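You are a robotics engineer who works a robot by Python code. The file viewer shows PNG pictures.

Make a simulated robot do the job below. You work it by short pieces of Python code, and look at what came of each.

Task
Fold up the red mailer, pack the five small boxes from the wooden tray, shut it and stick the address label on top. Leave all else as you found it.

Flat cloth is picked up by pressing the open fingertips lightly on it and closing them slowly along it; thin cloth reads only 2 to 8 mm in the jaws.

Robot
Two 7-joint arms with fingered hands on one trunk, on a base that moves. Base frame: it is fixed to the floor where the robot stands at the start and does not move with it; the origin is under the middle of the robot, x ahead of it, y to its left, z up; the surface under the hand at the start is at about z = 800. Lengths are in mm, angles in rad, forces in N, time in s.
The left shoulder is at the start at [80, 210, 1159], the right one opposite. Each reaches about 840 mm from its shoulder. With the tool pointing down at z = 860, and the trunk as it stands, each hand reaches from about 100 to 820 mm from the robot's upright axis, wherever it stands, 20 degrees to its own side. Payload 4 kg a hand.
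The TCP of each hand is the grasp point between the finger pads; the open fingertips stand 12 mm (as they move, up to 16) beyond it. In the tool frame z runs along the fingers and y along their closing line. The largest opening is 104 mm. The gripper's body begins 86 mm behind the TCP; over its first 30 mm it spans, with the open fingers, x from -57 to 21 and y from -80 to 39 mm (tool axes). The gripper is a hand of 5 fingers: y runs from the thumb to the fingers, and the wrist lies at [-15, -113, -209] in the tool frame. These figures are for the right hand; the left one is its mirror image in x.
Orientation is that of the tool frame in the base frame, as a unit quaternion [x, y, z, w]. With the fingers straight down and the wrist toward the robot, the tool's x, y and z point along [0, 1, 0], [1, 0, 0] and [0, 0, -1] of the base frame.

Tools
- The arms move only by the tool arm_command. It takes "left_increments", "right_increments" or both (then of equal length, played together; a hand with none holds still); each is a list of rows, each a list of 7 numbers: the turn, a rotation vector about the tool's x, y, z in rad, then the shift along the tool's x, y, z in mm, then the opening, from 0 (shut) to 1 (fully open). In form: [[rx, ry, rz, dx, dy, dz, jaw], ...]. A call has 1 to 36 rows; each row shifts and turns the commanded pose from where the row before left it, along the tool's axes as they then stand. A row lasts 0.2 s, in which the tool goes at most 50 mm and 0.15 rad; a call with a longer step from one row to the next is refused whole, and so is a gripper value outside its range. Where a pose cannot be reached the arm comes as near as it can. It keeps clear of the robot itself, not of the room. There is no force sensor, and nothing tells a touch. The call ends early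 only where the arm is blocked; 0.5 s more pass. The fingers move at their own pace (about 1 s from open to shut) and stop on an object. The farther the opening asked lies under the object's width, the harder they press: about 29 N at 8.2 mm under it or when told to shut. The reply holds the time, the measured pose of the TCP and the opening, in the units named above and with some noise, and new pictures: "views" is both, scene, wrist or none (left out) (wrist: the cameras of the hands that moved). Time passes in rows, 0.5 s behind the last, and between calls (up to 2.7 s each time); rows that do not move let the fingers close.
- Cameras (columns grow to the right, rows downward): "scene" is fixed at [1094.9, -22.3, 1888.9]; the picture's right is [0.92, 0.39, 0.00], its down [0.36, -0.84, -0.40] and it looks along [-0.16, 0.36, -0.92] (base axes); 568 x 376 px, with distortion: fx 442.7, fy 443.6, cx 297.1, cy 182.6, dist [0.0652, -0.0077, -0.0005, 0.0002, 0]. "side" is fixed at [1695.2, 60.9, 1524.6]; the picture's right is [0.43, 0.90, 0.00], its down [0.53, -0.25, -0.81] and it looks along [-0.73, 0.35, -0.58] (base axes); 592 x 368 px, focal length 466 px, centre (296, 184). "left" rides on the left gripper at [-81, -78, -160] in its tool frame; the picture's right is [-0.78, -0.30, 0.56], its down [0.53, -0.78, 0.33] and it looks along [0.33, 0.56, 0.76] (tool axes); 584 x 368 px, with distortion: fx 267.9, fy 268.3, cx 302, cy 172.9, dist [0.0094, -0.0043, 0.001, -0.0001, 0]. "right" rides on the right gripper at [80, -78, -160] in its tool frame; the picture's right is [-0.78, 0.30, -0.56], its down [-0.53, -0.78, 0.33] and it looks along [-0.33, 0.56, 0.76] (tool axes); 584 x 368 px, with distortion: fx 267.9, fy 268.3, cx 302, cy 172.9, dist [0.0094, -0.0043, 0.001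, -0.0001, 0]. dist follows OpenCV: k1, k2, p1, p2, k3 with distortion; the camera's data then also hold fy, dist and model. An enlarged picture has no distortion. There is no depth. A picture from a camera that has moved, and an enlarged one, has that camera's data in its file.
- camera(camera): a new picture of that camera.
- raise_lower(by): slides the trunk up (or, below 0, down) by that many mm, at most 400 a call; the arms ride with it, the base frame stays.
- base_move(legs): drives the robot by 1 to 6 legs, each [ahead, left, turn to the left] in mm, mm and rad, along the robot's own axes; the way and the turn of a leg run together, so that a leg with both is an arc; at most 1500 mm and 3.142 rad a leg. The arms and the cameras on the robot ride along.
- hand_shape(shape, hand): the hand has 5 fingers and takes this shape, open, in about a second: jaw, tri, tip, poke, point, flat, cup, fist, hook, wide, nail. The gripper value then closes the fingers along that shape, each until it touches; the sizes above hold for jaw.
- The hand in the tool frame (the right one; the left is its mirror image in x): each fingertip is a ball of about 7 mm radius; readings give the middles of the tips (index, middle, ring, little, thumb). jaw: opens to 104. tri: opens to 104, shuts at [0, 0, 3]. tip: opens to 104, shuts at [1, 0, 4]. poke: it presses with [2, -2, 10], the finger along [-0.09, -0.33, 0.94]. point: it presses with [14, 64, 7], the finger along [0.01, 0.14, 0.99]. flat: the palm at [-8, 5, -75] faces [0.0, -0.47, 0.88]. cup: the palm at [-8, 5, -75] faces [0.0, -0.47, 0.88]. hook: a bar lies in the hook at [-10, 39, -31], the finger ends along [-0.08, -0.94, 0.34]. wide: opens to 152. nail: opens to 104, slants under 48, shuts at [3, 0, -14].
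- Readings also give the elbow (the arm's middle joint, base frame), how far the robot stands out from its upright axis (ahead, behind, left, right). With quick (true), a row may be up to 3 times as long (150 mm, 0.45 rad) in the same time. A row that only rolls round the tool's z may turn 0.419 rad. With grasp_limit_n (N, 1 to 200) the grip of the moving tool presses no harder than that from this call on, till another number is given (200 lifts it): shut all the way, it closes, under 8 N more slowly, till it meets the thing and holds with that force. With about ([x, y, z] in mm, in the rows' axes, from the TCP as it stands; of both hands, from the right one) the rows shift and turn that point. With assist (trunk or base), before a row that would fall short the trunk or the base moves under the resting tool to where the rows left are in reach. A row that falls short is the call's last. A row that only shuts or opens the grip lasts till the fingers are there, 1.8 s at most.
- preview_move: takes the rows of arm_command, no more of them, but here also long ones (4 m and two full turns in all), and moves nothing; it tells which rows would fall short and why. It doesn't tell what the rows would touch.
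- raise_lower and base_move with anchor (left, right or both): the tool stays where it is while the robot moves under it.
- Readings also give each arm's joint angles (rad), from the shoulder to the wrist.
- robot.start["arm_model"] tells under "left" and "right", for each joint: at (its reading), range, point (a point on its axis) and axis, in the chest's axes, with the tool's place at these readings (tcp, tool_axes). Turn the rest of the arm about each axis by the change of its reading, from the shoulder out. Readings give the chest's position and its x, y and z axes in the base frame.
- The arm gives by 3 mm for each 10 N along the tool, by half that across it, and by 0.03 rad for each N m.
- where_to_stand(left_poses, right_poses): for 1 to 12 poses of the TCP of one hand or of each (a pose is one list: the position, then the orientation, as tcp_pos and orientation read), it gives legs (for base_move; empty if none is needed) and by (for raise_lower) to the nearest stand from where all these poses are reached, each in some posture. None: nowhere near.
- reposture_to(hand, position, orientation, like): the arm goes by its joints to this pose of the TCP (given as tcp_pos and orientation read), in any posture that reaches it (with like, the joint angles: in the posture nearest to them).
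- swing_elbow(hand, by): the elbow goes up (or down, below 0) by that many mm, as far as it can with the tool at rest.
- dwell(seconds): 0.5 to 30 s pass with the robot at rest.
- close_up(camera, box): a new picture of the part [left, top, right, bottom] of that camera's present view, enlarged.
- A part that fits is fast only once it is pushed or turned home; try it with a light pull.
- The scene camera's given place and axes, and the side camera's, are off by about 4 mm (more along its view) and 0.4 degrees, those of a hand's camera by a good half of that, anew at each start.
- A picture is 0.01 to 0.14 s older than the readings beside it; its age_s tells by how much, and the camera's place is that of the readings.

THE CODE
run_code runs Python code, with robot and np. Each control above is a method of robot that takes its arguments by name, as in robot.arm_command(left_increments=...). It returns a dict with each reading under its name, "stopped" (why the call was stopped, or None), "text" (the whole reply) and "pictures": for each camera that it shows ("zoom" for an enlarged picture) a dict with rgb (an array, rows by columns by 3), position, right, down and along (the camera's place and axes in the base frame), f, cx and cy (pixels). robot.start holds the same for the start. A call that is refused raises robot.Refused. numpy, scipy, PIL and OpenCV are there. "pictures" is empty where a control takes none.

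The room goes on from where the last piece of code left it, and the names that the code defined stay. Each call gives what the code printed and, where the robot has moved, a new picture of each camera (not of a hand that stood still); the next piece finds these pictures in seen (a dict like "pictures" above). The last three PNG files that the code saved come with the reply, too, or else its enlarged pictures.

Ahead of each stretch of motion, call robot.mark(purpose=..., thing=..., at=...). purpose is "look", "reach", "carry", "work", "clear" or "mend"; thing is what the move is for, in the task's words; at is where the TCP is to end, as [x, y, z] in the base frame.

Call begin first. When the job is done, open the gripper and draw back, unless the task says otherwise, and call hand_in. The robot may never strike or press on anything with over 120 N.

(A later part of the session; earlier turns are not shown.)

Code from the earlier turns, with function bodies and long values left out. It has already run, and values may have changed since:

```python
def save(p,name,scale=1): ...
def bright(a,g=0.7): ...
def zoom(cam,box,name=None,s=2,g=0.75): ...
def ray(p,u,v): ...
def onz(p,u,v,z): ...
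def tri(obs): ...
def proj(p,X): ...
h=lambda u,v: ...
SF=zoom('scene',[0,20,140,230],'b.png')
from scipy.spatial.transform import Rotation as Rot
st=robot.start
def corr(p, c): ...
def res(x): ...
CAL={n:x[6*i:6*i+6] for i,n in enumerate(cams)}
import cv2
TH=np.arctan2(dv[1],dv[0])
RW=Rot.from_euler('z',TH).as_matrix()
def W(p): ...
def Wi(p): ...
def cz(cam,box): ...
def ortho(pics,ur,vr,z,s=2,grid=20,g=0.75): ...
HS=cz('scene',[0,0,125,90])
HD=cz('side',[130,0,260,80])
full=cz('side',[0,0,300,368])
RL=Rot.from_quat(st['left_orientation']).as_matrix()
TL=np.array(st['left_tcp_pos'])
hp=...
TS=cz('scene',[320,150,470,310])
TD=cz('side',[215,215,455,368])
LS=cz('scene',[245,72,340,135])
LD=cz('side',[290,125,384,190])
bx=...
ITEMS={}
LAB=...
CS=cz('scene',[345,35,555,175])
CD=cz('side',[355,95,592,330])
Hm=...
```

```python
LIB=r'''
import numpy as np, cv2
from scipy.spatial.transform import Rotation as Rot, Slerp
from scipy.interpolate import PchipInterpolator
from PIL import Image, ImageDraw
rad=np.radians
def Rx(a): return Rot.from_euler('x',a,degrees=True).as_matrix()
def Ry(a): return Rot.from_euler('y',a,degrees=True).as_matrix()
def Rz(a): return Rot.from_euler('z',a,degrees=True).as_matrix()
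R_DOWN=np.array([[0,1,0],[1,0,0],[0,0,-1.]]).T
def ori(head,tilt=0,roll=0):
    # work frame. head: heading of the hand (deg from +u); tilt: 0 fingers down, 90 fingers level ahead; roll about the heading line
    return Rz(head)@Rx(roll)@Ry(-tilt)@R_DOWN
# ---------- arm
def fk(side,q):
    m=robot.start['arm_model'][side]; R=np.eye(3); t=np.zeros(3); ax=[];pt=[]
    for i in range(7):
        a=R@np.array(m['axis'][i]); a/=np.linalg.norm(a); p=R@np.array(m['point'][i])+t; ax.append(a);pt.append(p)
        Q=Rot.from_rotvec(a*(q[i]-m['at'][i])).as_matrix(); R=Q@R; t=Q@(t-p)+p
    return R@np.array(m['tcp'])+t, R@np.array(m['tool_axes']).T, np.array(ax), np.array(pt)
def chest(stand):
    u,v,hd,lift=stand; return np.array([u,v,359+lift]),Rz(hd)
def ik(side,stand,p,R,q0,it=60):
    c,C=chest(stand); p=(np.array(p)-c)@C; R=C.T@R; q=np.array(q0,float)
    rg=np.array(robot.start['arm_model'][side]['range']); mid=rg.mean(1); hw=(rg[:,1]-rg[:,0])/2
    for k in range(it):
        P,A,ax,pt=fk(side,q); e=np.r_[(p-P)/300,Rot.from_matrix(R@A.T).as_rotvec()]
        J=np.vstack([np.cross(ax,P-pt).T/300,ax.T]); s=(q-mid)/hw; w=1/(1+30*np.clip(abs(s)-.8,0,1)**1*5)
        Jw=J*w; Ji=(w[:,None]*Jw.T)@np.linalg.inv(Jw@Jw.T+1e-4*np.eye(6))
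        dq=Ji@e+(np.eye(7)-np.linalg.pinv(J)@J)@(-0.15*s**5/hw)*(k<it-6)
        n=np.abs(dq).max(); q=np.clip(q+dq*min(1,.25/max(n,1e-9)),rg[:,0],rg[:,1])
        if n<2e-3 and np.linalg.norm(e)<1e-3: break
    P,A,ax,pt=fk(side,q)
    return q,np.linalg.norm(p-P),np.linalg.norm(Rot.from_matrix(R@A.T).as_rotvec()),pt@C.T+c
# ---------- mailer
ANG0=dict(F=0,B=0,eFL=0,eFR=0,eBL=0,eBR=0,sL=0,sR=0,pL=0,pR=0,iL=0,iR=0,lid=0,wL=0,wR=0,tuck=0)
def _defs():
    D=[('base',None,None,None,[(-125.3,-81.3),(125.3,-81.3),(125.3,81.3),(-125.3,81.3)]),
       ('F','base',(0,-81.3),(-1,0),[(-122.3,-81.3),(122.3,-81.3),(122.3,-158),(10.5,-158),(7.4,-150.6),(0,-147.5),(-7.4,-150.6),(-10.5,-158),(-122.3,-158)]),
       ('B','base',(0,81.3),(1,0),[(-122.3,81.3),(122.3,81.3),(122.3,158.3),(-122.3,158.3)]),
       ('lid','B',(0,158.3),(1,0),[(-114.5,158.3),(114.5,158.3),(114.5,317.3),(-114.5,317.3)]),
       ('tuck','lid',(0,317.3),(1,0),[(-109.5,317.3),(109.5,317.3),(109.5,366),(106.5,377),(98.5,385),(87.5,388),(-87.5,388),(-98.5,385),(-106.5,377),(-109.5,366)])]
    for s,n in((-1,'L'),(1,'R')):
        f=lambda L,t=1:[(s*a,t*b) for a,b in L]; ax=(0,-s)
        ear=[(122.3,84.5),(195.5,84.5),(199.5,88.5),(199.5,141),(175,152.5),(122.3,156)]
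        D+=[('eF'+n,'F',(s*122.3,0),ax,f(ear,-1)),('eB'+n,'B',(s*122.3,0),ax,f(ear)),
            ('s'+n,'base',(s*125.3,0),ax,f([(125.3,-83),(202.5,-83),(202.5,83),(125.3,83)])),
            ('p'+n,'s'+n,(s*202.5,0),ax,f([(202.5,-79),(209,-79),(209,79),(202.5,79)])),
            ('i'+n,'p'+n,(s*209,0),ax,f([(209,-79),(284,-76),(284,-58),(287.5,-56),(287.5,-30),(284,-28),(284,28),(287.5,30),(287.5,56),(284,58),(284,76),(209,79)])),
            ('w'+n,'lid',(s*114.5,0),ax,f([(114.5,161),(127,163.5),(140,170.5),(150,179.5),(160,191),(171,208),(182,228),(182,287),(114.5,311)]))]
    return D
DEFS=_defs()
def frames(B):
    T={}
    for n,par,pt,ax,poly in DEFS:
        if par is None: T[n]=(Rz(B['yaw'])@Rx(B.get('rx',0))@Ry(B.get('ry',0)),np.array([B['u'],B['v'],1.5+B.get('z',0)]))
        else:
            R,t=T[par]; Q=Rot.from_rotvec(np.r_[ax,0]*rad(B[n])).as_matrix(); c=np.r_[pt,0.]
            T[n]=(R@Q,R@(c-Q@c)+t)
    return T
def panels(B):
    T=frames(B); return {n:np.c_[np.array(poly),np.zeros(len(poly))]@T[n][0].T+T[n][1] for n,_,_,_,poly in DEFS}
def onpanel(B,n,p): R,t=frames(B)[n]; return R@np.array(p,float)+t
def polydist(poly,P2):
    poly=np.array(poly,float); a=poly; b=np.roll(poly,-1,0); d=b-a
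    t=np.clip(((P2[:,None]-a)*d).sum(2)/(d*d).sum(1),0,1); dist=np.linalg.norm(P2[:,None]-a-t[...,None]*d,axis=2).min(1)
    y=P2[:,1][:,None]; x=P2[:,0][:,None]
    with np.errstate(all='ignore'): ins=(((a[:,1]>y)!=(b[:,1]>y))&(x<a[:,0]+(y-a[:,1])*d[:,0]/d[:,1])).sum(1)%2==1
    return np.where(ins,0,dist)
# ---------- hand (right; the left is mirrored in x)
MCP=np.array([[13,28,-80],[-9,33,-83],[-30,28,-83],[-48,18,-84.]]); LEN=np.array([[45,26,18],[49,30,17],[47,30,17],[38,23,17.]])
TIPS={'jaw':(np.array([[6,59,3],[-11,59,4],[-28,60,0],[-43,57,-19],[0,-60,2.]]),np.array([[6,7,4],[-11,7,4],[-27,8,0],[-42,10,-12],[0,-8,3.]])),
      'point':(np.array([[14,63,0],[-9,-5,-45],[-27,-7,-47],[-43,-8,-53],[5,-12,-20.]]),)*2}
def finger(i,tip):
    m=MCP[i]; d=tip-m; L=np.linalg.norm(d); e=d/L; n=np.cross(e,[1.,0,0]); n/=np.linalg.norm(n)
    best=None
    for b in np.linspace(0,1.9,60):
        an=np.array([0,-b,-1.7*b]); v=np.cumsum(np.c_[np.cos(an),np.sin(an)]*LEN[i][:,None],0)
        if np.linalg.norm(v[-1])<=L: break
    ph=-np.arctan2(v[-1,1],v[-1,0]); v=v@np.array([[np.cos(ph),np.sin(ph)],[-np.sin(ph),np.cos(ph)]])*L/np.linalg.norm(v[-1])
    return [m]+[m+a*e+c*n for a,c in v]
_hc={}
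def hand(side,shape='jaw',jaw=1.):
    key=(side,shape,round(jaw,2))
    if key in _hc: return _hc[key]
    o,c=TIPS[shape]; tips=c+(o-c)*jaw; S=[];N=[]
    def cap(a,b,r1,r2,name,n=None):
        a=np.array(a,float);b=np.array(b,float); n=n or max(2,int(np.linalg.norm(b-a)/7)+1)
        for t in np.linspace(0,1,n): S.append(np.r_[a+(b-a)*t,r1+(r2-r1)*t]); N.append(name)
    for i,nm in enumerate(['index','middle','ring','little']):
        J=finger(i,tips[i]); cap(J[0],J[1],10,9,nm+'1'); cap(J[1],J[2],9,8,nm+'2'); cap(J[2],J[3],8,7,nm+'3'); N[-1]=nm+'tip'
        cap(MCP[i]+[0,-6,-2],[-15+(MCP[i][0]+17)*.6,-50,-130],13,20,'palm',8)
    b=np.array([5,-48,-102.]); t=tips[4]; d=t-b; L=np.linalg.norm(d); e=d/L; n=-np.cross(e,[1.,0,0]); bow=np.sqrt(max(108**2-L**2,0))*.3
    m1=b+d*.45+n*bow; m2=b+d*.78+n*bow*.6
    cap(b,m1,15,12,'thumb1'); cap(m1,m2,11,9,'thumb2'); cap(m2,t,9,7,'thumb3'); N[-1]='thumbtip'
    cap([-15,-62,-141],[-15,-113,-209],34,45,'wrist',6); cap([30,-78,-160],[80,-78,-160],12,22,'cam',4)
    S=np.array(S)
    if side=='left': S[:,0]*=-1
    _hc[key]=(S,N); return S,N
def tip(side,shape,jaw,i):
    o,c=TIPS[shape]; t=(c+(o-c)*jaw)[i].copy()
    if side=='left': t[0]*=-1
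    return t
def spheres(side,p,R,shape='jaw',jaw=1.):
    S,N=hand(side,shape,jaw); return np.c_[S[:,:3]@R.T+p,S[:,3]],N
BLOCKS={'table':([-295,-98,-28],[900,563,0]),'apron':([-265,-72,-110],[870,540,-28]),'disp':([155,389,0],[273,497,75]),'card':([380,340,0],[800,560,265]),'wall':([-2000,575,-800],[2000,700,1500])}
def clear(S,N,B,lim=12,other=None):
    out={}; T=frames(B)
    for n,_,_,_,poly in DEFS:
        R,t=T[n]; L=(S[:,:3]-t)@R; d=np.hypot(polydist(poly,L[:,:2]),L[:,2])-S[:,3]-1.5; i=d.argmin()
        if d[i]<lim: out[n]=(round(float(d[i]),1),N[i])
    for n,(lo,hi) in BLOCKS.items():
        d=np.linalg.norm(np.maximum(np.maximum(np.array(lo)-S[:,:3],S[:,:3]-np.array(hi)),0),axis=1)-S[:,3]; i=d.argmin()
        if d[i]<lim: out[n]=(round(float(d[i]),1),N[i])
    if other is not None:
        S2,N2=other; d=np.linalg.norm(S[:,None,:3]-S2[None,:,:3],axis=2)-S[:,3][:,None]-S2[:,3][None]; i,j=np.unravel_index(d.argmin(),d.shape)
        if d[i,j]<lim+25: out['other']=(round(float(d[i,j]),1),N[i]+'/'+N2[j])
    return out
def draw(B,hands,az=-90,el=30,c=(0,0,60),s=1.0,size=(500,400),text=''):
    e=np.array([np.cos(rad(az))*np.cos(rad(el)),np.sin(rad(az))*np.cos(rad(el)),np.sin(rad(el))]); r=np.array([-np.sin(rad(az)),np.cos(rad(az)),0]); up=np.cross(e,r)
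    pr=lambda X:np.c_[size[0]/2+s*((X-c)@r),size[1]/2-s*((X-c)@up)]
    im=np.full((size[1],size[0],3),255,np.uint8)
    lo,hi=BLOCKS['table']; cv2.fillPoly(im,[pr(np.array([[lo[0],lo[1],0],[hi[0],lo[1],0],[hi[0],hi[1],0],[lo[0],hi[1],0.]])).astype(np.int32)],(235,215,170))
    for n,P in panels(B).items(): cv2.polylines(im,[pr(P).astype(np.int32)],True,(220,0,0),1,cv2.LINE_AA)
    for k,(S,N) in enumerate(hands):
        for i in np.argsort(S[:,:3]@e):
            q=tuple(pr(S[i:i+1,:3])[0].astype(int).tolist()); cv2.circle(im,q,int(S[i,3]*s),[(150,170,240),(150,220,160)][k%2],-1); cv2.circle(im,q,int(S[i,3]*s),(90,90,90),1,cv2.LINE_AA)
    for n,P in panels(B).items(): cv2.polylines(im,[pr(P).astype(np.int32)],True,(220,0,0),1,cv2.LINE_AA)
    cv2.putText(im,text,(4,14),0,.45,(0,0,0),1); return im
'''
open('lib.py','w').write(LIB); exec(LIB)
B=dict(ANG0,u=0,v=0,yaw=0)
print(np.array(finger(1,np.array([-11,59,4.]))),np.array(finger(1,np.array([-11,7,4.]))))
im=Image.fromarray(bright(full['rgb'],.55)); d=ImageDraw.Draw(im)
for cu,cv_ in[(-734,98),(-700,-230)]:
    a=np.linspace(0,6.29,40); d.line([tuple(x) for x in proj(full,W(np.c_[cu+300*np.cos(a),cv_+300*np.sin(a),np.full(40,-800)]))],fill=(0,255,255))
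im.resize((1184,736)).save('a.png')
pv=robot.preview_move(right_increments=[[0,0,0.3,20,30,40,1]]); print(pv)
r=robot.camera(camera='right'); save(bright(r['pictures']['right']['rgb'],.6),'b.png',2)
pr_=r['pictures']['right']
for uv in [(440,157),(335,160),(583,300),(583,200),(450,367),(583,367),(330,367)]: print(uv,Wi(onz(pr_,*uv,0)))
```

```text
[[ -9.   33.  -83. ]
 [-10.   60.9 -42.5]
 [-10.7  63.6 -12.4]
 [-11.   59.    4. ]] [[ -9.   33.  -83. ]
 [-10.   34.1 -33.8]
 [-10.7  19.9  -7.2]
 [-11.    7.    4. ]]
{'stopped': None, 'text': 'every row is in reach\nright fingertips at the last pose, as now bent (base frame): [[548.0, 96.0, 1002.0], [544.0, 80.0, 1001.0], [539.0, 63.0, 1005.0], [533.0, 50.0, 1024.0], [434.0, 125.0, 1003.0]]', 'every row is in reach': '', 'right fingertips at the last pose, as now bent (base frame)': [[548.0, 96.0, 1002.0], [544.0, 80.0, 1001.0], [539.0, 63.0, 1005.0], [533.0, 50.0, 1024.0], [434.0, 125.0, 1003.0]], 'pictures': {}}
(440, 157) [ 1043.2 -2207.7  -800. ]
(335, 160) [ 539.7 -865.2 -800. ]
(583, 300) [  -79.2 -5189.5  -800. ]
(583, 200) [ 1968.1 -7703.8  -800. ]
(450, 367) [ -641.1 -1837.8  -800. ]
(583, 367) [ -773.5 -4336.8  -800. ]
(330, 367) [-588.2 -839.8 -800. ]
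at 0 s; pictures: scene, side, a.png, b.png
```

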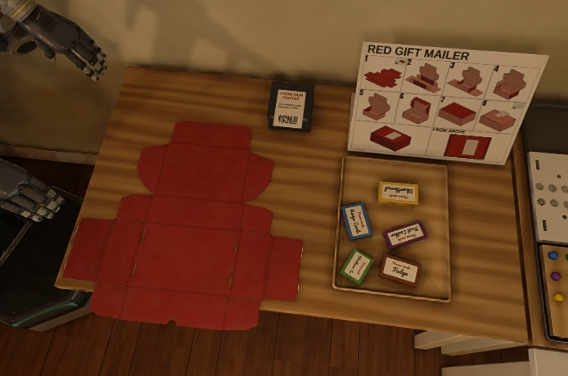

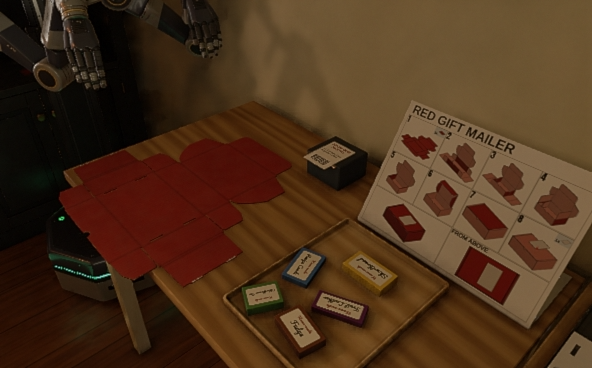

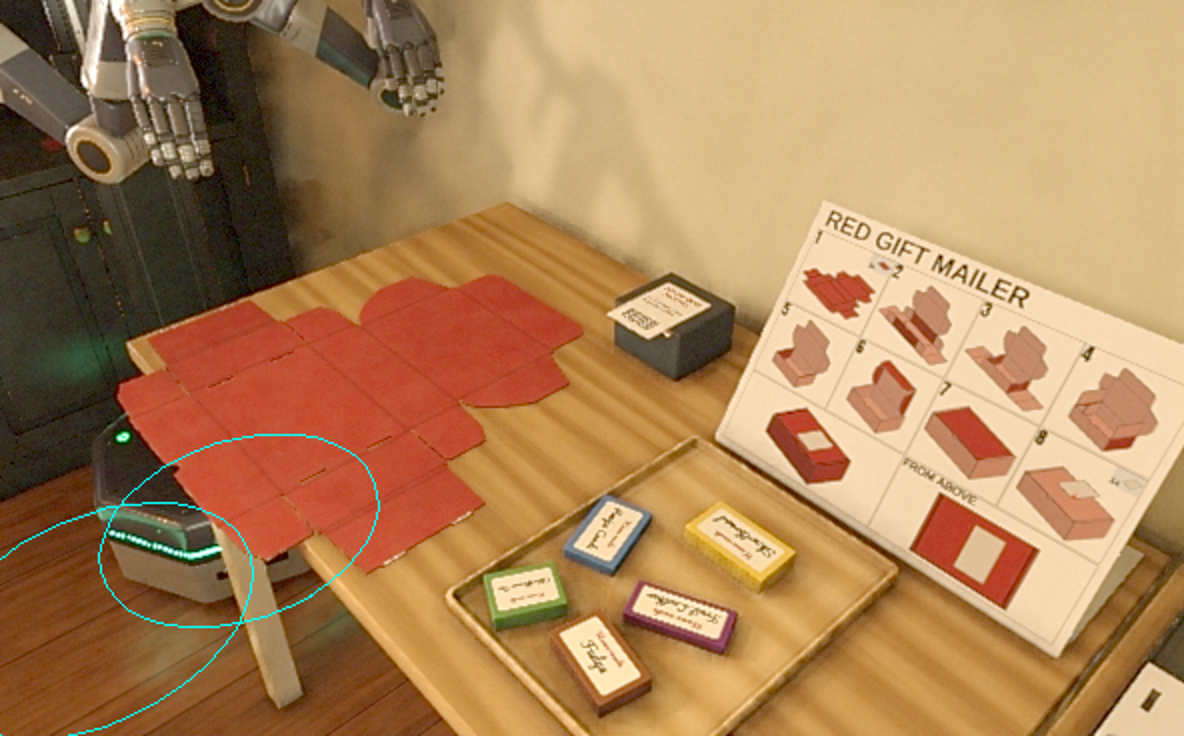

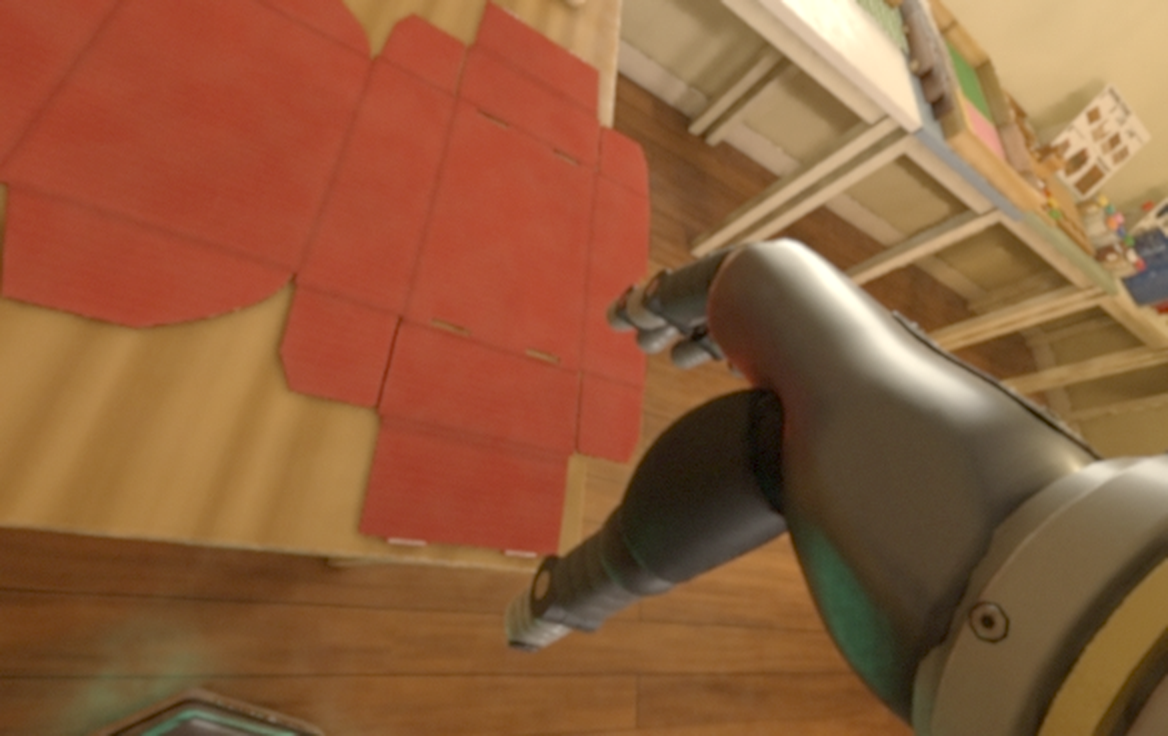

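```python
def at_tip(side,shape,jaw,i,X,R): return np.array(X,float)-R@tip(side,shape,jaw,i)
def bxy(B,p): return np.array([B['u'],B['v'],0])+Rz(B['yaw'])@np.array(p,float)
def front_pose(B,phi,u=45,r=55,jaw=.25,off=8.5,tilt=None):
    a=rad(phi); X=bxy(B,[u,-81.3-r*np.cos(a)-off*np.sin(a),1.5+r*np.sin(a)-off*np.cos(a)])
    R=ori(90+B['yaw'],np.interp(phi,[0,115],[80,3]) if tilt is None else tilt); return at_tip('right','jaw',jaw,4,X,R),R,jaw
def back_pose(B,phi,u=-107,r=63,off=8.5,rot=None,tilt=None):
    a=rad(phi); X=bxy(B,[u,81.3+r*np.cos(a)+off*np.sin(a),1.5+r*np.sin(a)-off*np.cos(a)])
    rot=np.interp(phi,[0,30,115],[0,15,85]) if rot is None else rot
    R=Rz(B['yaw'])@Rx(rot)@ori(0,90 if tilt is None else tilt); return at_tip('left','point',1,0,X,R),R,1
B1=dict(ANG0,u=-200,v=0,yaw=0)
Lh=(bxy(B1,[-40,40,10]),ori(0,1),.5); LhS=spheres('left',*Lh[:2],'jaw',.5)
for phi in [0,30,60,90,105,120,130]:
    p,R,j=front_pose(B1,phi); print('F',phi,clear(*spheres('right',p,R,'jaw',j),dict(B1,F=phi),other=LhS))
Rh=(bxy(B1,[20,-62,9]),ori(90,1),1); RhS=spheres('right',*Rh[:2],'jaw',1)
print('hold',clear(*RhS,dict(B1,F=88),other=LhS))
for phi in [0,15,30,45,60,90,105,120,130]:
    p,R,j=back_pose(B1,phi); print('B',phi,clear(*spheres('left',p,R,'point',j),dict(B1,F=88,B=phi),other=RhS),clear(*RhS,dict(B1,F=88,B=phi)))
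ims=[]
for phi in [0,60,115]:
    p,R,j=back_pose(B1,phi); S=spheres('left',p,R,'point',j)
    ims.append(np.vstack([draw(dict(B1,F=88,B=phi),[S,RhS],az=180,el=0,c=(-300,50,40),s=.7),draw(dict(B1,F=88,B=phi),[S,RhS],az=-90,el=90,c=(-330,50,40),s=.7)]))
save(np.hstack(ims),'a.png')
KL=[(np.array([-40,40,10.]),ori(0,1)),Lh[:2]]+[back_pose(B1,a)[:2] for a in (0,30,60,90,120)]+[(np.array([-360,0,-20.]),ori(0,100)),(np.array([-260,-15,110.]),ori(0,45)),(np.array([-245,-15,30.]),ori(0,0)),(np.array([-140,-60,50.]),ori(0,10))]
KR=[front_pose(B1,a)[:2] for a in (0,40,80,120)]+[Rh[:2],(Rh[0]+[70,0,0],Rh[1])]
q0={s:st[s+'_joint angles'] for s in('left','right')}
rg=np.array(st['arm_model']['left']['range'])
def score(stand,verbose=False):
    worst=9;bad=0
    for s,K in(('left',KL),('right',KR)):
        q=q0[s]
        for p,R in K:
            q,ep,er,pt=ik(s,stand,p,R,q,40); m=np.minimum(q-rg[:,0],rg[:,1]-q); m[3]=min(m[3],q[3]-.45); worst=min(worst,m.min()); bad+=ep/10+er*10
            if verbose: print(s,p,np.round(q,2).tolist(),round(ep,1),round(er,3),'elbow',pt[3])
    return round(bad,1),round(worst,2)
import time;t=time.time()
for stand in [(-700,-230,20,0),(-700,-230,20,-80),(-660,-260,30,-60),(-660,-200,20,-60),(-640,-300,40,-60),(-700,-150,10,-60),(-620,-240,25,-60)]: print(stand,score(stand))
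print(time.time()-t)
```

```text
F 0 {'F': (-0.1, 'thumb3')}
F 30 {'F': (0.0, 'thumbtip')}
F 60 {'F': (0.0, 'thumbtip')}
F 90 {'F': (-0.0, 'thumbtip')}
F 105 {'F': (-0.0, 'thumbtip')}
F 120 {'F': (0.0, 'thumbtip')}
F 130 {'F': (-0.0, 'thumbtip'), 'other': (32.1, 'index2/index1')}
hold {'base': (-4.0, 'middletip'), 'table': (-1.0, 'middletip'), 'other': (23.3, 'middle2/index1')}
B 0 {'B': (-0.0, 'indextip'), 'lid': (7.9, 'index3'), 'eBL': (0.9, 'index2'), 'wL': (10.1, 'index3'), 'table': (5.0, 'indextip')} {'base': (-4.0, 'middletip'), 'table': (-1.0, 'middletip')}
B 15 {'B': (0.0, 'indextip'), 'lid': (7.9, 'indextip'), 'eBL': (0.9, 'index2'), 'wL': (10.3, 'index3'), 'table': (8.4, 'indextip')} {'base': (-4.0, 'middletip'), 'table': (-1.0, 'middletip')}
B 30 {'B': (-0.0, 'indextip'), 'lid': (7.9, 'indextip'), 'eBL': (0.8, 'index2'), 'wL': (10.4, 'index3')} {'base': (-4.0, 'middletip'), 'table': (-1.0, 'middletip')}
B 45 {'B': (-0.0, 'indextip'), 'lid': (7.9, 'indextip'), 'eBL': (0.8, 'index2'), 'wL': (10.4, 'index3')} {'base': (-4.0, 'middletip'), 'table': (-1.0, 'middletip')}
B 60 {'B': (0.0, 'indextip'), 'lid': (7.9, 'indextip'), 'eBL': (0.8, 'index2'), 'wL': (10.4, 'index3')} {'base': (-4.0, 'middletip'), 'table': (-1.0, 'middletip')}
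B 90 {'B': (-0.0, 'indextip'), 'lid': (7.9, 'indextip'), 'eBL': (0.8, 'index2'), 'wL': (10.5, 'index3')} {'base': (-4.0, 'middletip'), 'table': (-1.0, 'middletip')}
B 105 {'B': (-0.0, 'indextip'), 'lid': (7.9, 'indextip'), 'eBL': (0.7, 'index2'), 'wL': (10.5, 'index3')} {'base': (-4.0, 'middletip'), 'table': (-1.0, 'middletip')}
B 120 {'B': (-0.0, 'indextip'), 'lid': (7.9, 'indextip'), 'eBL': (0.6, 'index2'), 'wL': (10.6, 'index3')} {'base': (-4.0, 'middletip'), 'table': (-1.0, 'middletip')}
B 130 {'B': (-0.0, 'indextip'), 'lid': (7.9, 'indextip'), 'eBL': (0.5, 'index2'), 'wL': (10.7, 'index3')} {'base': (-4.0, 'middletip'), 'table': (-1.0, 'middletip')}
(-700, -230, 20, 0) (np.float64(10.8), np.float64(-0.42))
(-700, -230, 20, -80) (np.float64(81.1), np.float64(0.0))
(-660, -260, 30, -60) (np.float64(18.6), np.float64(0.0))
(-660, -200, 20, -60) (np.float64(0.0), np.float64(0.27))
(-640, -300, 40, -60) (np.float64(31.0), np.float64(-0.12))
(-700, -150, 10, -60) (np.float64(1.2), np.float64(0.0))
(-620, -240, 25, -60) (np.float64(11.4), np.float64(0.0))
5.484378099441528
at 0 s; pictures: a.png
```

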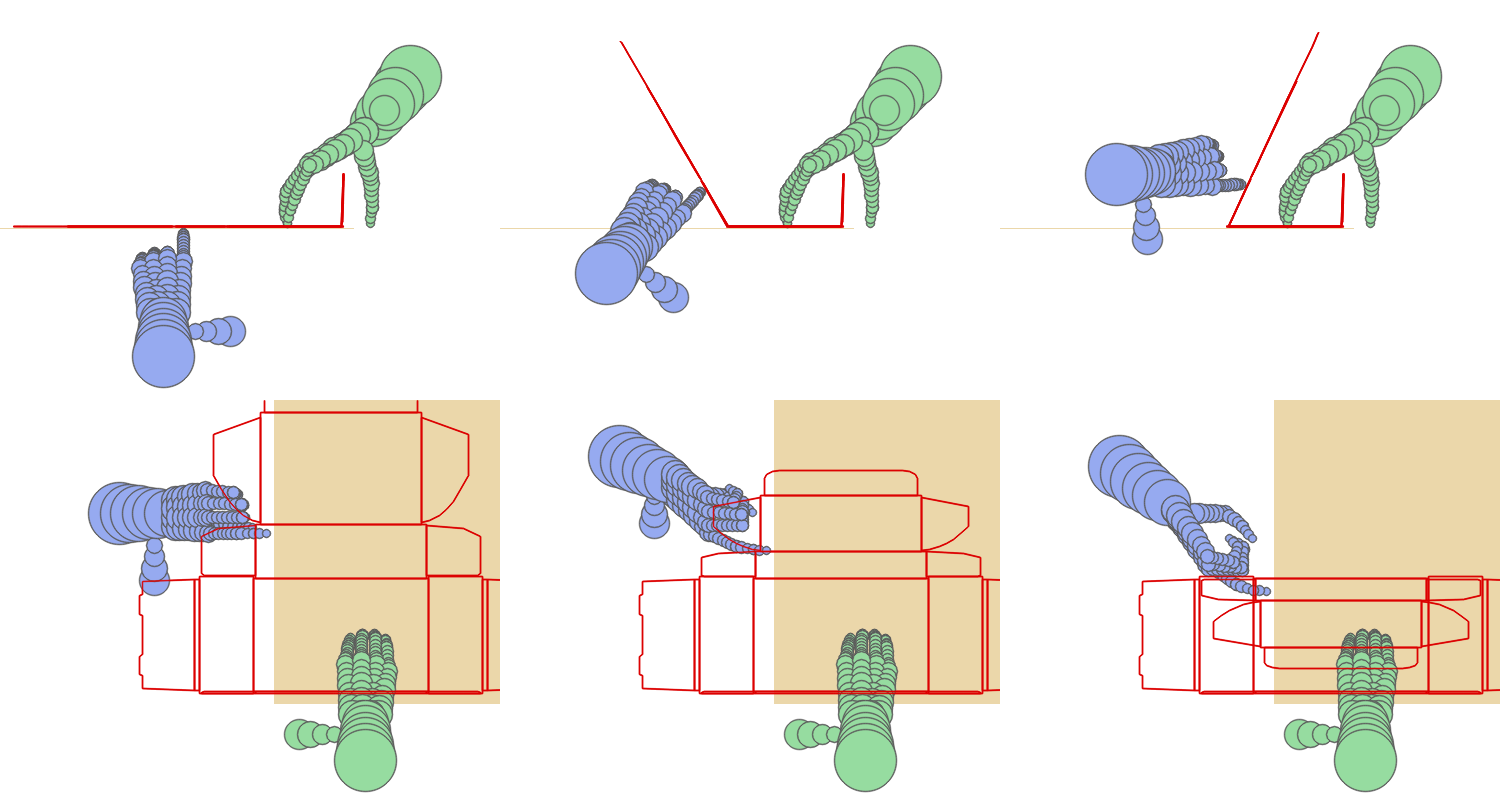

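```python
print(score((-680,-180,18,-30),True))
for stand in [(-680,-200,20,-30),(-680,-160,15,-30),(-670,-200,20,-30),(-680,-180,10,-30),(-680,-180,25,-30),(-680,-180,18,0),(-680,-180,18,-60)]: print(stand,score(stand))
def basepose(p,R): return list(W(p))+list(Rot.from_matrix(RW@R).as_quat())
r=robot.where_to_stand(left_poses=[basepose(*k) for k in KL],right_poses=[basepose(*k) for k in KR]); print(r['text'])
C0=corr(robot.camera(camera='scene')['pictures']['scene'],CAL['scene'])
zz=cz('side',[0,0,180,300]); save(bright(zz['rgb'],.45),'a.png',2)
```

```text
left [-40.  40.  10.] [-0.4, 0.92, 0.26, 0.88, -0.13, -1.13, -0.12] 0.0 0.0 elbow [-443.5   17.7  133.7]
left [-240.   40.   10.] [-0.53, 0.32, 0.3, 1.83, -0.03, -1.48, -0.11] 0.0 0.0 elbow [-596.6   20.5   38.9]
left [-307.   158.3  -70. ] [-1.59, -0.19, 1.47, 0.69, -0.04, 1.57, 0.27] 0.0 0.0 elbow [-705.9   92.6   35.5]
left [-307.   169.9  -31.6] [-1.42, -0.36, 1.2, 0.91, -0.01, 1.46, 0.1] 0.0 0.0 elbow [-736.4  133.5   51.1]
left [-307.   171.2   12.3] [-1.27, -0.46, 1.2, 1.19, -0.31, 1.31, -0.01] 0.0 0.0 elbow [-764.5  144.9   63.5]
left [-307.   152.7   49.9] [-1.16, -0.53, 1.19, 1.49, -0.64, 1.14, -0.06] 0.0 0.0 elbow [-787.9  147.1   73.9]
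left [-307.   121.1   68.8] [-1.06, -0.54, 1.13, 1.74, -0.98, 1.01, -0.05] 0.0 0.0 elbow [-801.   138.9   77. ]
left [-360.    0.  -20.] [-0.61, -0.23, 0.04, 0.96, 0.18, 1.67, -0.16] 0.0 0.0 elbow [-754.9   67.1   42.3]
left [-260.  -15.  110.] [0.8, -0.52, -1.02, 2.19, 0.17, -0.52, -0.6] 0.0 0.0 elbow [-755.   -91.6   73.9]
left [-245.  -15.   30.] [1.74, -0.86, -1.76, 1.86, -0.56, -1.35, -0.56] 0.0 0.0 elbow [-584.1 -165.9  130. ]
left [-140.  -60.   50.] [1.85, -0.98, -1.87, 1.54, -0.62, -1.05, -0.45] 0.0 0.0 elbow [-548.7 -171.9  156.6]
right [-155.  -135.4   14.2] [0.51, 0.51, -0.44, 0.62, 2.26, -1.71, -2.03] 0.0 0.0 elbow [-414.6 -390.2   57.8]
right [-155.  -118.5   48.8] [0.39, 0.41, -0.13, 1.21, 1.62, -1.53, -1.51] 0.0 0.0 elbow [-438.2 -367.4   46.4]
right [-155.   -81.6   66. ] [0.39, 0.59, -0.4, 1.43, 1.24, -1.45, -1.05] 0.0 0.0 elbow [-390.2 -376.1   69.1]
right [-155.   -40.3   57.2] [0.27, 0.86, -0.69, 1.32, 1.03, -1.47, -0.71] 0.0 0.0 elbow [-322.  -360.3  122.3]
right [-180.  -62.    9.] [0.4, 0.75, -0.84, 1.41, 1.01, -1.41, -0.72] 0.0 0.0 elbow [-347.7 -387.9  100.2]
right [-110.  -62.    9.] [0.32, 0.92, -0.79, 1.09, 1.12, -1.36, -0.88] 0.0 0.0 elbow [-310.7 -372.5  135.5]
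(np.float64(0.0), np.float64(0.02))
(-680, -200, 20, -30) (np.float64(0.0), np.float64(0.03))
(-680, -160, 15, -30) (np.float64(0.0), np.float64(0.04))
(-670, -200, 20, -30) (np.float64(0.0), np.float64(0.14))
(-680, -180, 10, -30) (np.float64(0.4), np.float64(-0.03))
(-680, -180, 25, -30) (np.float64(2.5), np.float64(0.0))
(-680, -180, 18, 0) (np.float64(6.7), np.float64(-0.05))
(-680, -180, 18, -60) (np.float64(0.0), np.float64(0.0))
legs: [[450.0, -375.0, 0.0], [0.0, 0.0, 0.524]]
by: -300.0
at 0 s; pictures: scene, side, a.png
```

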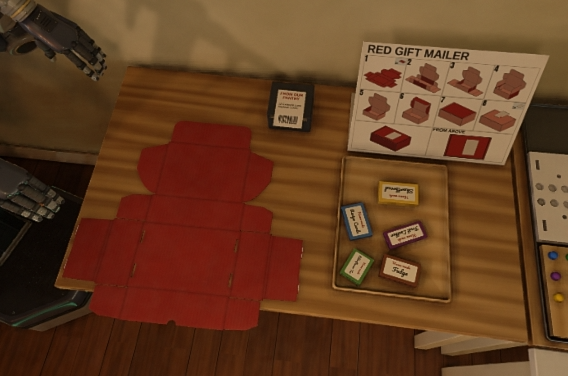

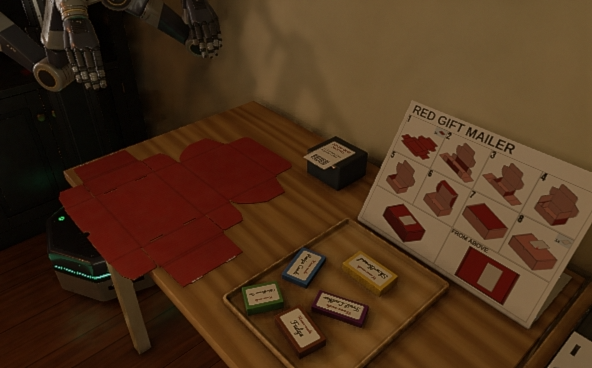

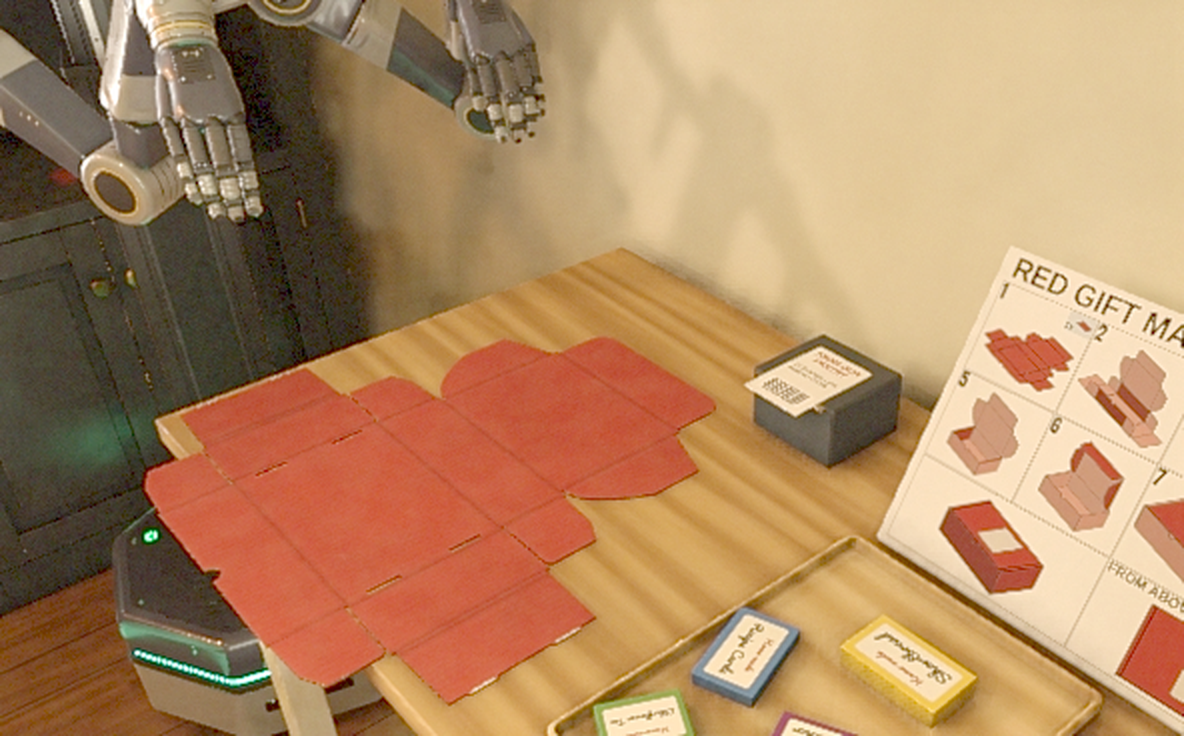

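```python
LIB2=r'''
CMD={}; LAST={}; SHAPE={'left':'jaw','right':'jaw'}; LOG=[]
def meas(side,r=None):
    r=r or LAST; return Wi(r[side+'_tcp_pos']), RW.T@Rot.from_quat(r[side+'_orientation']).as_matrix()
def sync(sides=('left','right')):
    for s in sides:
        p,R=meas(s); CMD[s]=(p,R,CMD[s][2] if s in CMD else 1.)
def stand_now():
    x,y,hd=LAST['robot x, y, heading']; p=Wi([x,y,800]); return (p[0],p[1],np.degrees(hd-TH),LAST['chest position'][2]-1159)
def took(r):
    LAST.update({k:v for k,v in r.items() if k!='pictures'}); LOG.append(r['text'])
    if r.get('stopped'): print('STOPPED:',r['stopped'])
    return r
def angle(Ra,Rb): return np.linalg.norm(Rot.from_matrix(Ra.T@Rb).as_rotvec())
def path(side,keys,v=40,w=.135,start=None):
    # keys: (p,R,jaw[,speed in mm a row]); smooth through the keys; returns one pose a row
    K=[start or CMD[side]]+list(keys); t=[0.]
    for a,b in zip(K[:-1],K[1:]):
        vv=b[3] if len(b)>3 else v
        t.append(t[-1]+max(np.linalg.norm(np.array(b[0])-a[0])/vv,angle(a[1],b[1])/w,abs(b[2]-a[2])/.25,.3))
    t=np.array(t); fp=PchipInterpolator(t,np.array([k[0] for k in K],float)); fr=Slerp(t,Rot.from_matrix([k[1] for k in K]))
    n=int(np.ceil(t[-1]-1e-6))
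    while True:
        ts=np.linspace(0,t[-1],n+1); P=fp(ts)
        if np.linalg.norm(np.diff(P,axis=0),axis=1).max()<49: break
        n+=1
    Rs=fr(ts).as_matrix(); J=np.interp(ts,t,[k[2] for k in K])
    return [(P[i],Rs[i],float(J[i])) for i in range(1,n+1)]
def rows(side,poses,start=None):
    p,R,_=start or CMD[side]; out=[]
    for q,Q,j in poses:
        out.append([float(x) for x in np.r_[Rot.from_matrix(R.T@Q).as_rotvec(),R.T@(q-p),np.clip(j,0,1)]]); p,R=q,Q
    return out
def pad(side,poses,n,before=0):
    poses=[CMD[side]]*before+list(poses); return poses+[poses[-1]]*(n-len(poses))
def _both(left,right):
    n=max(len(left or []),len(right or []))
    return {s:pad(s,x,n) for s,x in(('left',left),('right',right)) if x},n
def preview(left=None,right=None):
    D,n=_both(left,right); idx=list(range(n)) if n<=36 else sorted(set(np.linspace(0,n-1,36).round().astype(int)))
    r=robot.preview_move(**{s+'_increments':rows(s,[x[i] for i in idx]) for s,x in D.items()})
    print(n,'rows:',' | '.join(l for l in r['text'].split('\n') if 'fingertips' not in l)); return r
def status():
    for s in('left','right'):
        p,R=meas(s); print(s,'at',p,'off',p-CMD[s][0],'rot',round(angle(R,CMD[s][1]),3),'w',LAST[s+'_width'],'q',np.round(LAST[s+'_joint angles'],2).tolist(),'elbow',Wi(LAST[s+'_elbow']))
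    print('clock',LAST['clock'],'stand',np.array(stand_now()))
def go(left=None,right=None,quiet=False,**kw):
    D,n=_both(left,right); m=int(np.ceil(n/36)); cuts=np.linspace(0,n,m+1).round().astype(int)
    for a,b in zip(cuts[:-1],cuts[1:]):
        r=took(robot.arm_command(**{s+'_increments':rows(s,x[a:b]) for s,x in D.items()},**kw))
        for s,x in D.items(): CMD[s]=x[b-1]
        if r.get('stopped'): print(r['text']); status(); return r
    if not quiet: status()
    return r
def mark(purpose,thing,p): robot.mark(purpose=purpose,thing=thing,at=[float(round(x,1)) for x in W(p)])
def check(left=None,right=None,Bs=None,lim=8,every=1):
    D,n=_both(left,right); D={s:D.get(s,[CMD[s]]*n) for s in('left','right')}; mv=[s for s,x in(('left',left),('right',right)) if x]
    for i in range(0,n,every):
        Bi=Bs[i] if isinstance(Bs,list) else (Bs or B); H={s:spheres(s,D[s][i][0],D[s][i][1],SHAPE[s],D[s][i][2]) for s in D}
        for s in mv:
            c=clear(*H[s],Bi,lim,other=H['left' if s=='right' else 'right'])
            if c: print(i,s,D[s][i][0],c)
def drive(u,v,hd,**kw):
    u0,v0,h0,_=stand_now(); th=rad(hd-h0); d=(Rz(-h0)@[u-u0,v-v0,0])[:2]
    if abs(th)>1e-3: d=np.linalg.solve(np.array([[np.sin(th),np.cos(th)-1],[1-np.cos(th),np.sin(th)]])/th,d)
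    return [float(d[0]),float(d[1]),float(th)]
def boxzoom(cam,X,margin=8):
    p=corr(CAM0[cam],CAL[cam]); uv=proj(p,W(X)); H_,W_=CAM0[cam]['rgb'].shape[:2]
    lo=np.clip(uv.min(0)-margin,0,[W_-20,H_-20]); hi=np.clip(uv.max(0)+margin,20,[W_,H_])
    return cz(cam,[lo[0],lo[1],hi[0],hi[1]])
def overlay(p,B=None,s=2,g=.7,hands=False,only=None,col=(0,255,255)):
    im=np.ascontiguousarray(cv2.resize(bright(p['rgb'],g),None,fx=s,fy=s,interpolation=cv2.INTER_CUBIC))
    if B is not None:
        for n,P in panels(B).items():
            if only and n not in only: continue
            for a,b in zip(P,np.roll(P,-1,0)):
                X=W(a+np.linspace(0,1,max(2,int(np.linalg.norm(b-a)/4)))[:,None]*(b-a)); X=X[(X-p['position'])@p['along']>20]
                if len(X):
                    for q in (proj(p,X)+.5)*s-.5:
                        if abs(q).max()<5000: cv2.circle(im,(int(round(q[0]*8)),int(round(q[1]*8))),6,col,-1,cv2.LINE_AA,3)
    if hands:
        for sd in('left','right'):
            pp,R=meas(sd); T=W(pp+np.array(LAST[sd+'_fingertips'])@R.T)
            for X,q in zip(T,(proj(p,T)+.5)*s-.5):
                z=(X-p['position'])@p['along']
                if z>20 and abs(q).max()<5000: cv2.circle(im,(int(q[0]),int(q[1])),int(7*p['f']*s/z),(0,255,0),1,cv2.LINE_AA)
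    return im
def look(B,X=None,cams=('scene','side'),**kw):
    if X is None: X=np.vstack(list(panels(B).values()))
    out={}
    for c,nm in zip(cams,'abc'):
        out[c]=boxzoom(c,X) if c in('scene','side') else cz(c,[0,0,583,367])
        save(overlay(out[c],B,**kw),nm+'.png')
    return out
def cube(c,r): return np.array([[a,b,d] for a in(-1,1) for b in(-1,1) for d in(-1,1)])*np.array(r)+np.array(c)
'''
open('lib2.py','w').write(LIB2); exec(LIB2)
CAM0={c:robot.start['pictures'][c] for c in('scene','side')}
LAST.update({k:v for k,v in robot.start.items() if k!='pictures'}); sync()
print('column foot',Wi(onz(C0,27,222,300)),onz(C0,27,222,300))
leg=drive(-670,-190,20); print(leg)
mark('reach','red mailer',np.array([-670,-190,0])+Rz(20)@[349,391,233])
r=took(robot.base_move(legs=[leg])); sync(); status(); print(r['text'])
```

```text
column foot [-767.4  181.5 -500. ] [-56.3  70.  300. ]
[58.8835119162283, -293.44810908131615, 0.6447186940435494]
left at [-474.5  301.3  234.2] off [0. 0. 0.] rot 0.0 w 103.6 q [1.42, 0.98, -0.58, 2.11, 1.18, -2.01, 0.1] elbow [-722.7  272.4  177.2]
right at [-263.3   55.9  243.7] off [0. 0. 0.] rot 0.0 w 103.5 q [-0.9, 1.04, 0.12, 1.56, -0.62, -2.01, 0.38] elbow [-442.8 -118.9  189.5]
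clock 2.6 stand [-667.2 -186.8   20.1   -1. ]
clock: 2.6
left_tcp_pos: [188.9, 270.2, 1034.2]
left_orientation: [0.446, 0.895, -0.001, 0.0]
left_width: 103.6
left_shape: jaw
left_fingertips: [[-5.5, 57.9, 2.5], [10.9, 59.0, 4.3], [27.8, 59.9, 0.0], [43.2, 57.2, -19.4], [0.1, -58.5, 2.0]]
left_joint angles: [1.424, 0.979, -0.576, 2.107, 1.175, -2.014, 0.099]
left_elbow: [-40.1, 170.0, 977.2]
right_tcp_pos: [462.6, 97.3, 1043.7]
right_orientation: [0.446, 0.895, -0.001, 0.001]
right_width: 103.5
right_shape: jaw
right_fingertips: [[6.2, 58.5, 2.2], [-11.4, 59.0, 3.2], [-28.6, 59.4, -0.3], [-43.1, 56.7, -19.2], [-0.3, -59.4, 2.7]]
right_joint angles: [-0.899, 1.037, 0.119, 1.557, -0.621, -2.012, 0.375]
right_elbow: [342.0, -122.4, 989.5]
trunk travel left (down, up): [-534.0, 306.0]
robot x, y, heading: [147.3, -252.9, 0.648]
stands out: [538.0, 270.0, 521.0, 299.0]
chest position: [148.4, -249.3, 1158.0]
chest axes: [[0.7975, 0.6033, -0.002], [-0.6033, 0.7975, -0.0013], [0.0008, 0.0022, 1.0]]
at 3 s; pictures: scene, right, left, side
```

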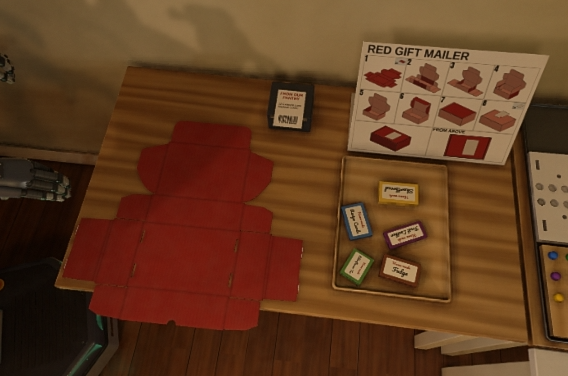

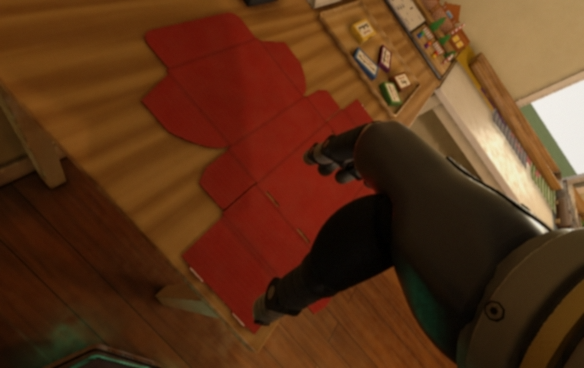

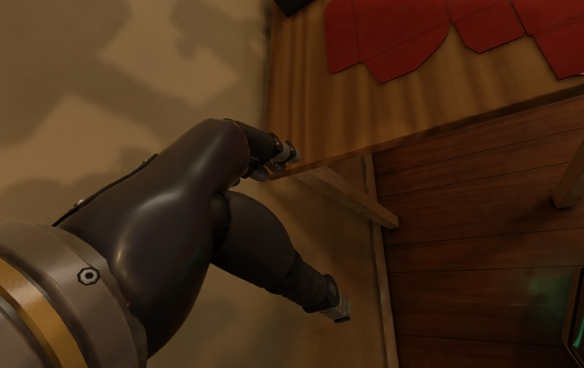

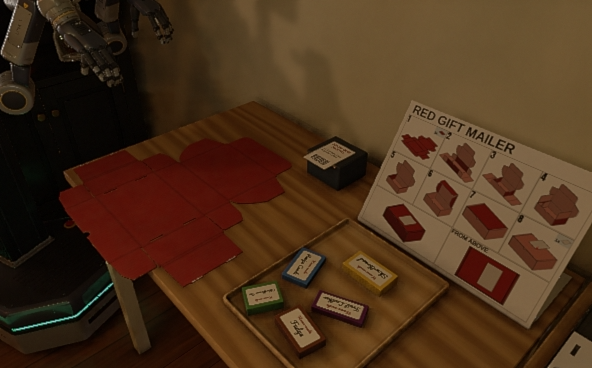

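```python
Lp=path('left',[(np.array([-250,170,150.]),ori(10,8),.7),(np.array([-70,50,60.]),ori(0,2),.5),(np.array([-40,40,22.]),ori(0,1),.5,20)])
fp0=front_pose(B1,-14,jaw=.45,tilt=80)
Rp=path('right',[(np.array([-240,-120,170.]),ori(50,30),.8),(np.array([-170,-215,50.]),ori(82,68),.5),(fp0[0]+[0,-60,0],fp0[1],.45,25)])
print(fp0[0]); check(Lp,Rp,B); preview(Lp,Rp)
def seqprev(side,K):
    r=robot.preview_move(**{side+'_increments':rows(side,[(k[0],k[1],1) for k in K])}); print(side,[l for l in r['text'].split('\n') if 'fingertips' not in l])
seqprev('right',Rp[3::4]+[fp0]+[front_pose(B1,a) for a in (0,20,40,60,80,100,120)]+[Rh,(Rh[0]+[70,0,0],Rh[1])])
seqprev('left',Lp[3::4]+[KL[0],Lh,(np.array([-280,150,100.]),ori(0,30)),(np.array([-400,250,0.]),ori(0,70)),(np.array([-350,200,-80.]),ori(0,90))]+[back_pose(B1,a) for a in (-10,0,30,60,90,120)])
```

```text
[-155.  -129.7   11.3]
16 rows: every row is in reach
right ['every row is in reach']
left ['left hand would fall short: row 3, 4, 5, 6, 15 (row 3: the arm would meet the other arm; short by 79.0 mm and 0.07 rad; another posture of the arm reaches the last pose; with assist the robot looks for a place from which the rows are in reach)']
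at 3 s; pictures: scene, side
```

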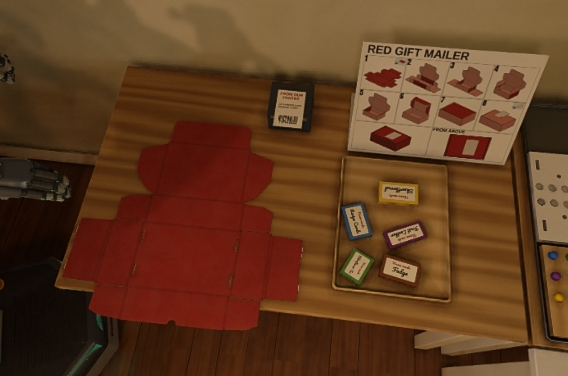

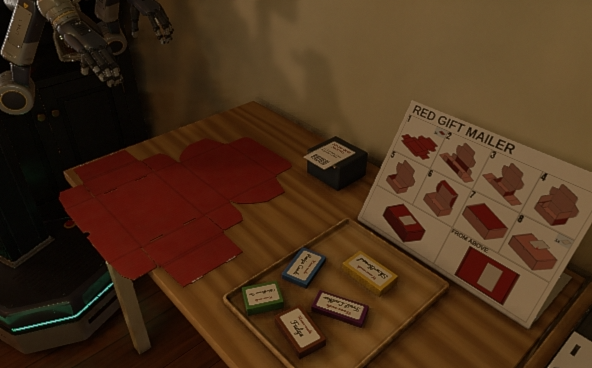

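```python
mark('reach','red mailer',Lp[-1][0])
r=go(Lp,Rp)
V=look(B,cube([-30,20,30],[130,130,50]),cams=('scene','side','left'),hands=True)
```

```text
left at [-40.2  40.4  21.8] off [-0.2  0.4 -0.2] rot 0.005 w 52.0 q [0.11, 1.1, -1.17, 0.92, 0.69, -0.96, 0.44] elbow [-435.1  174.2  217.9]
right at [-155.5 -189.    10.7] off [-0.5  0.7 -0.6] rot 0.004 w 46.2 q [0.36, 0.49, 0.4, 0.52, 1.64, -2.01, -2.03] elbow [-390.1 -350.2   86.5]
clock 7.0 stand [-667.1 -187.    20.1   -1.1]
at 7 s; pictures: scene, right, left, side, a.png, b.png, c.png
```

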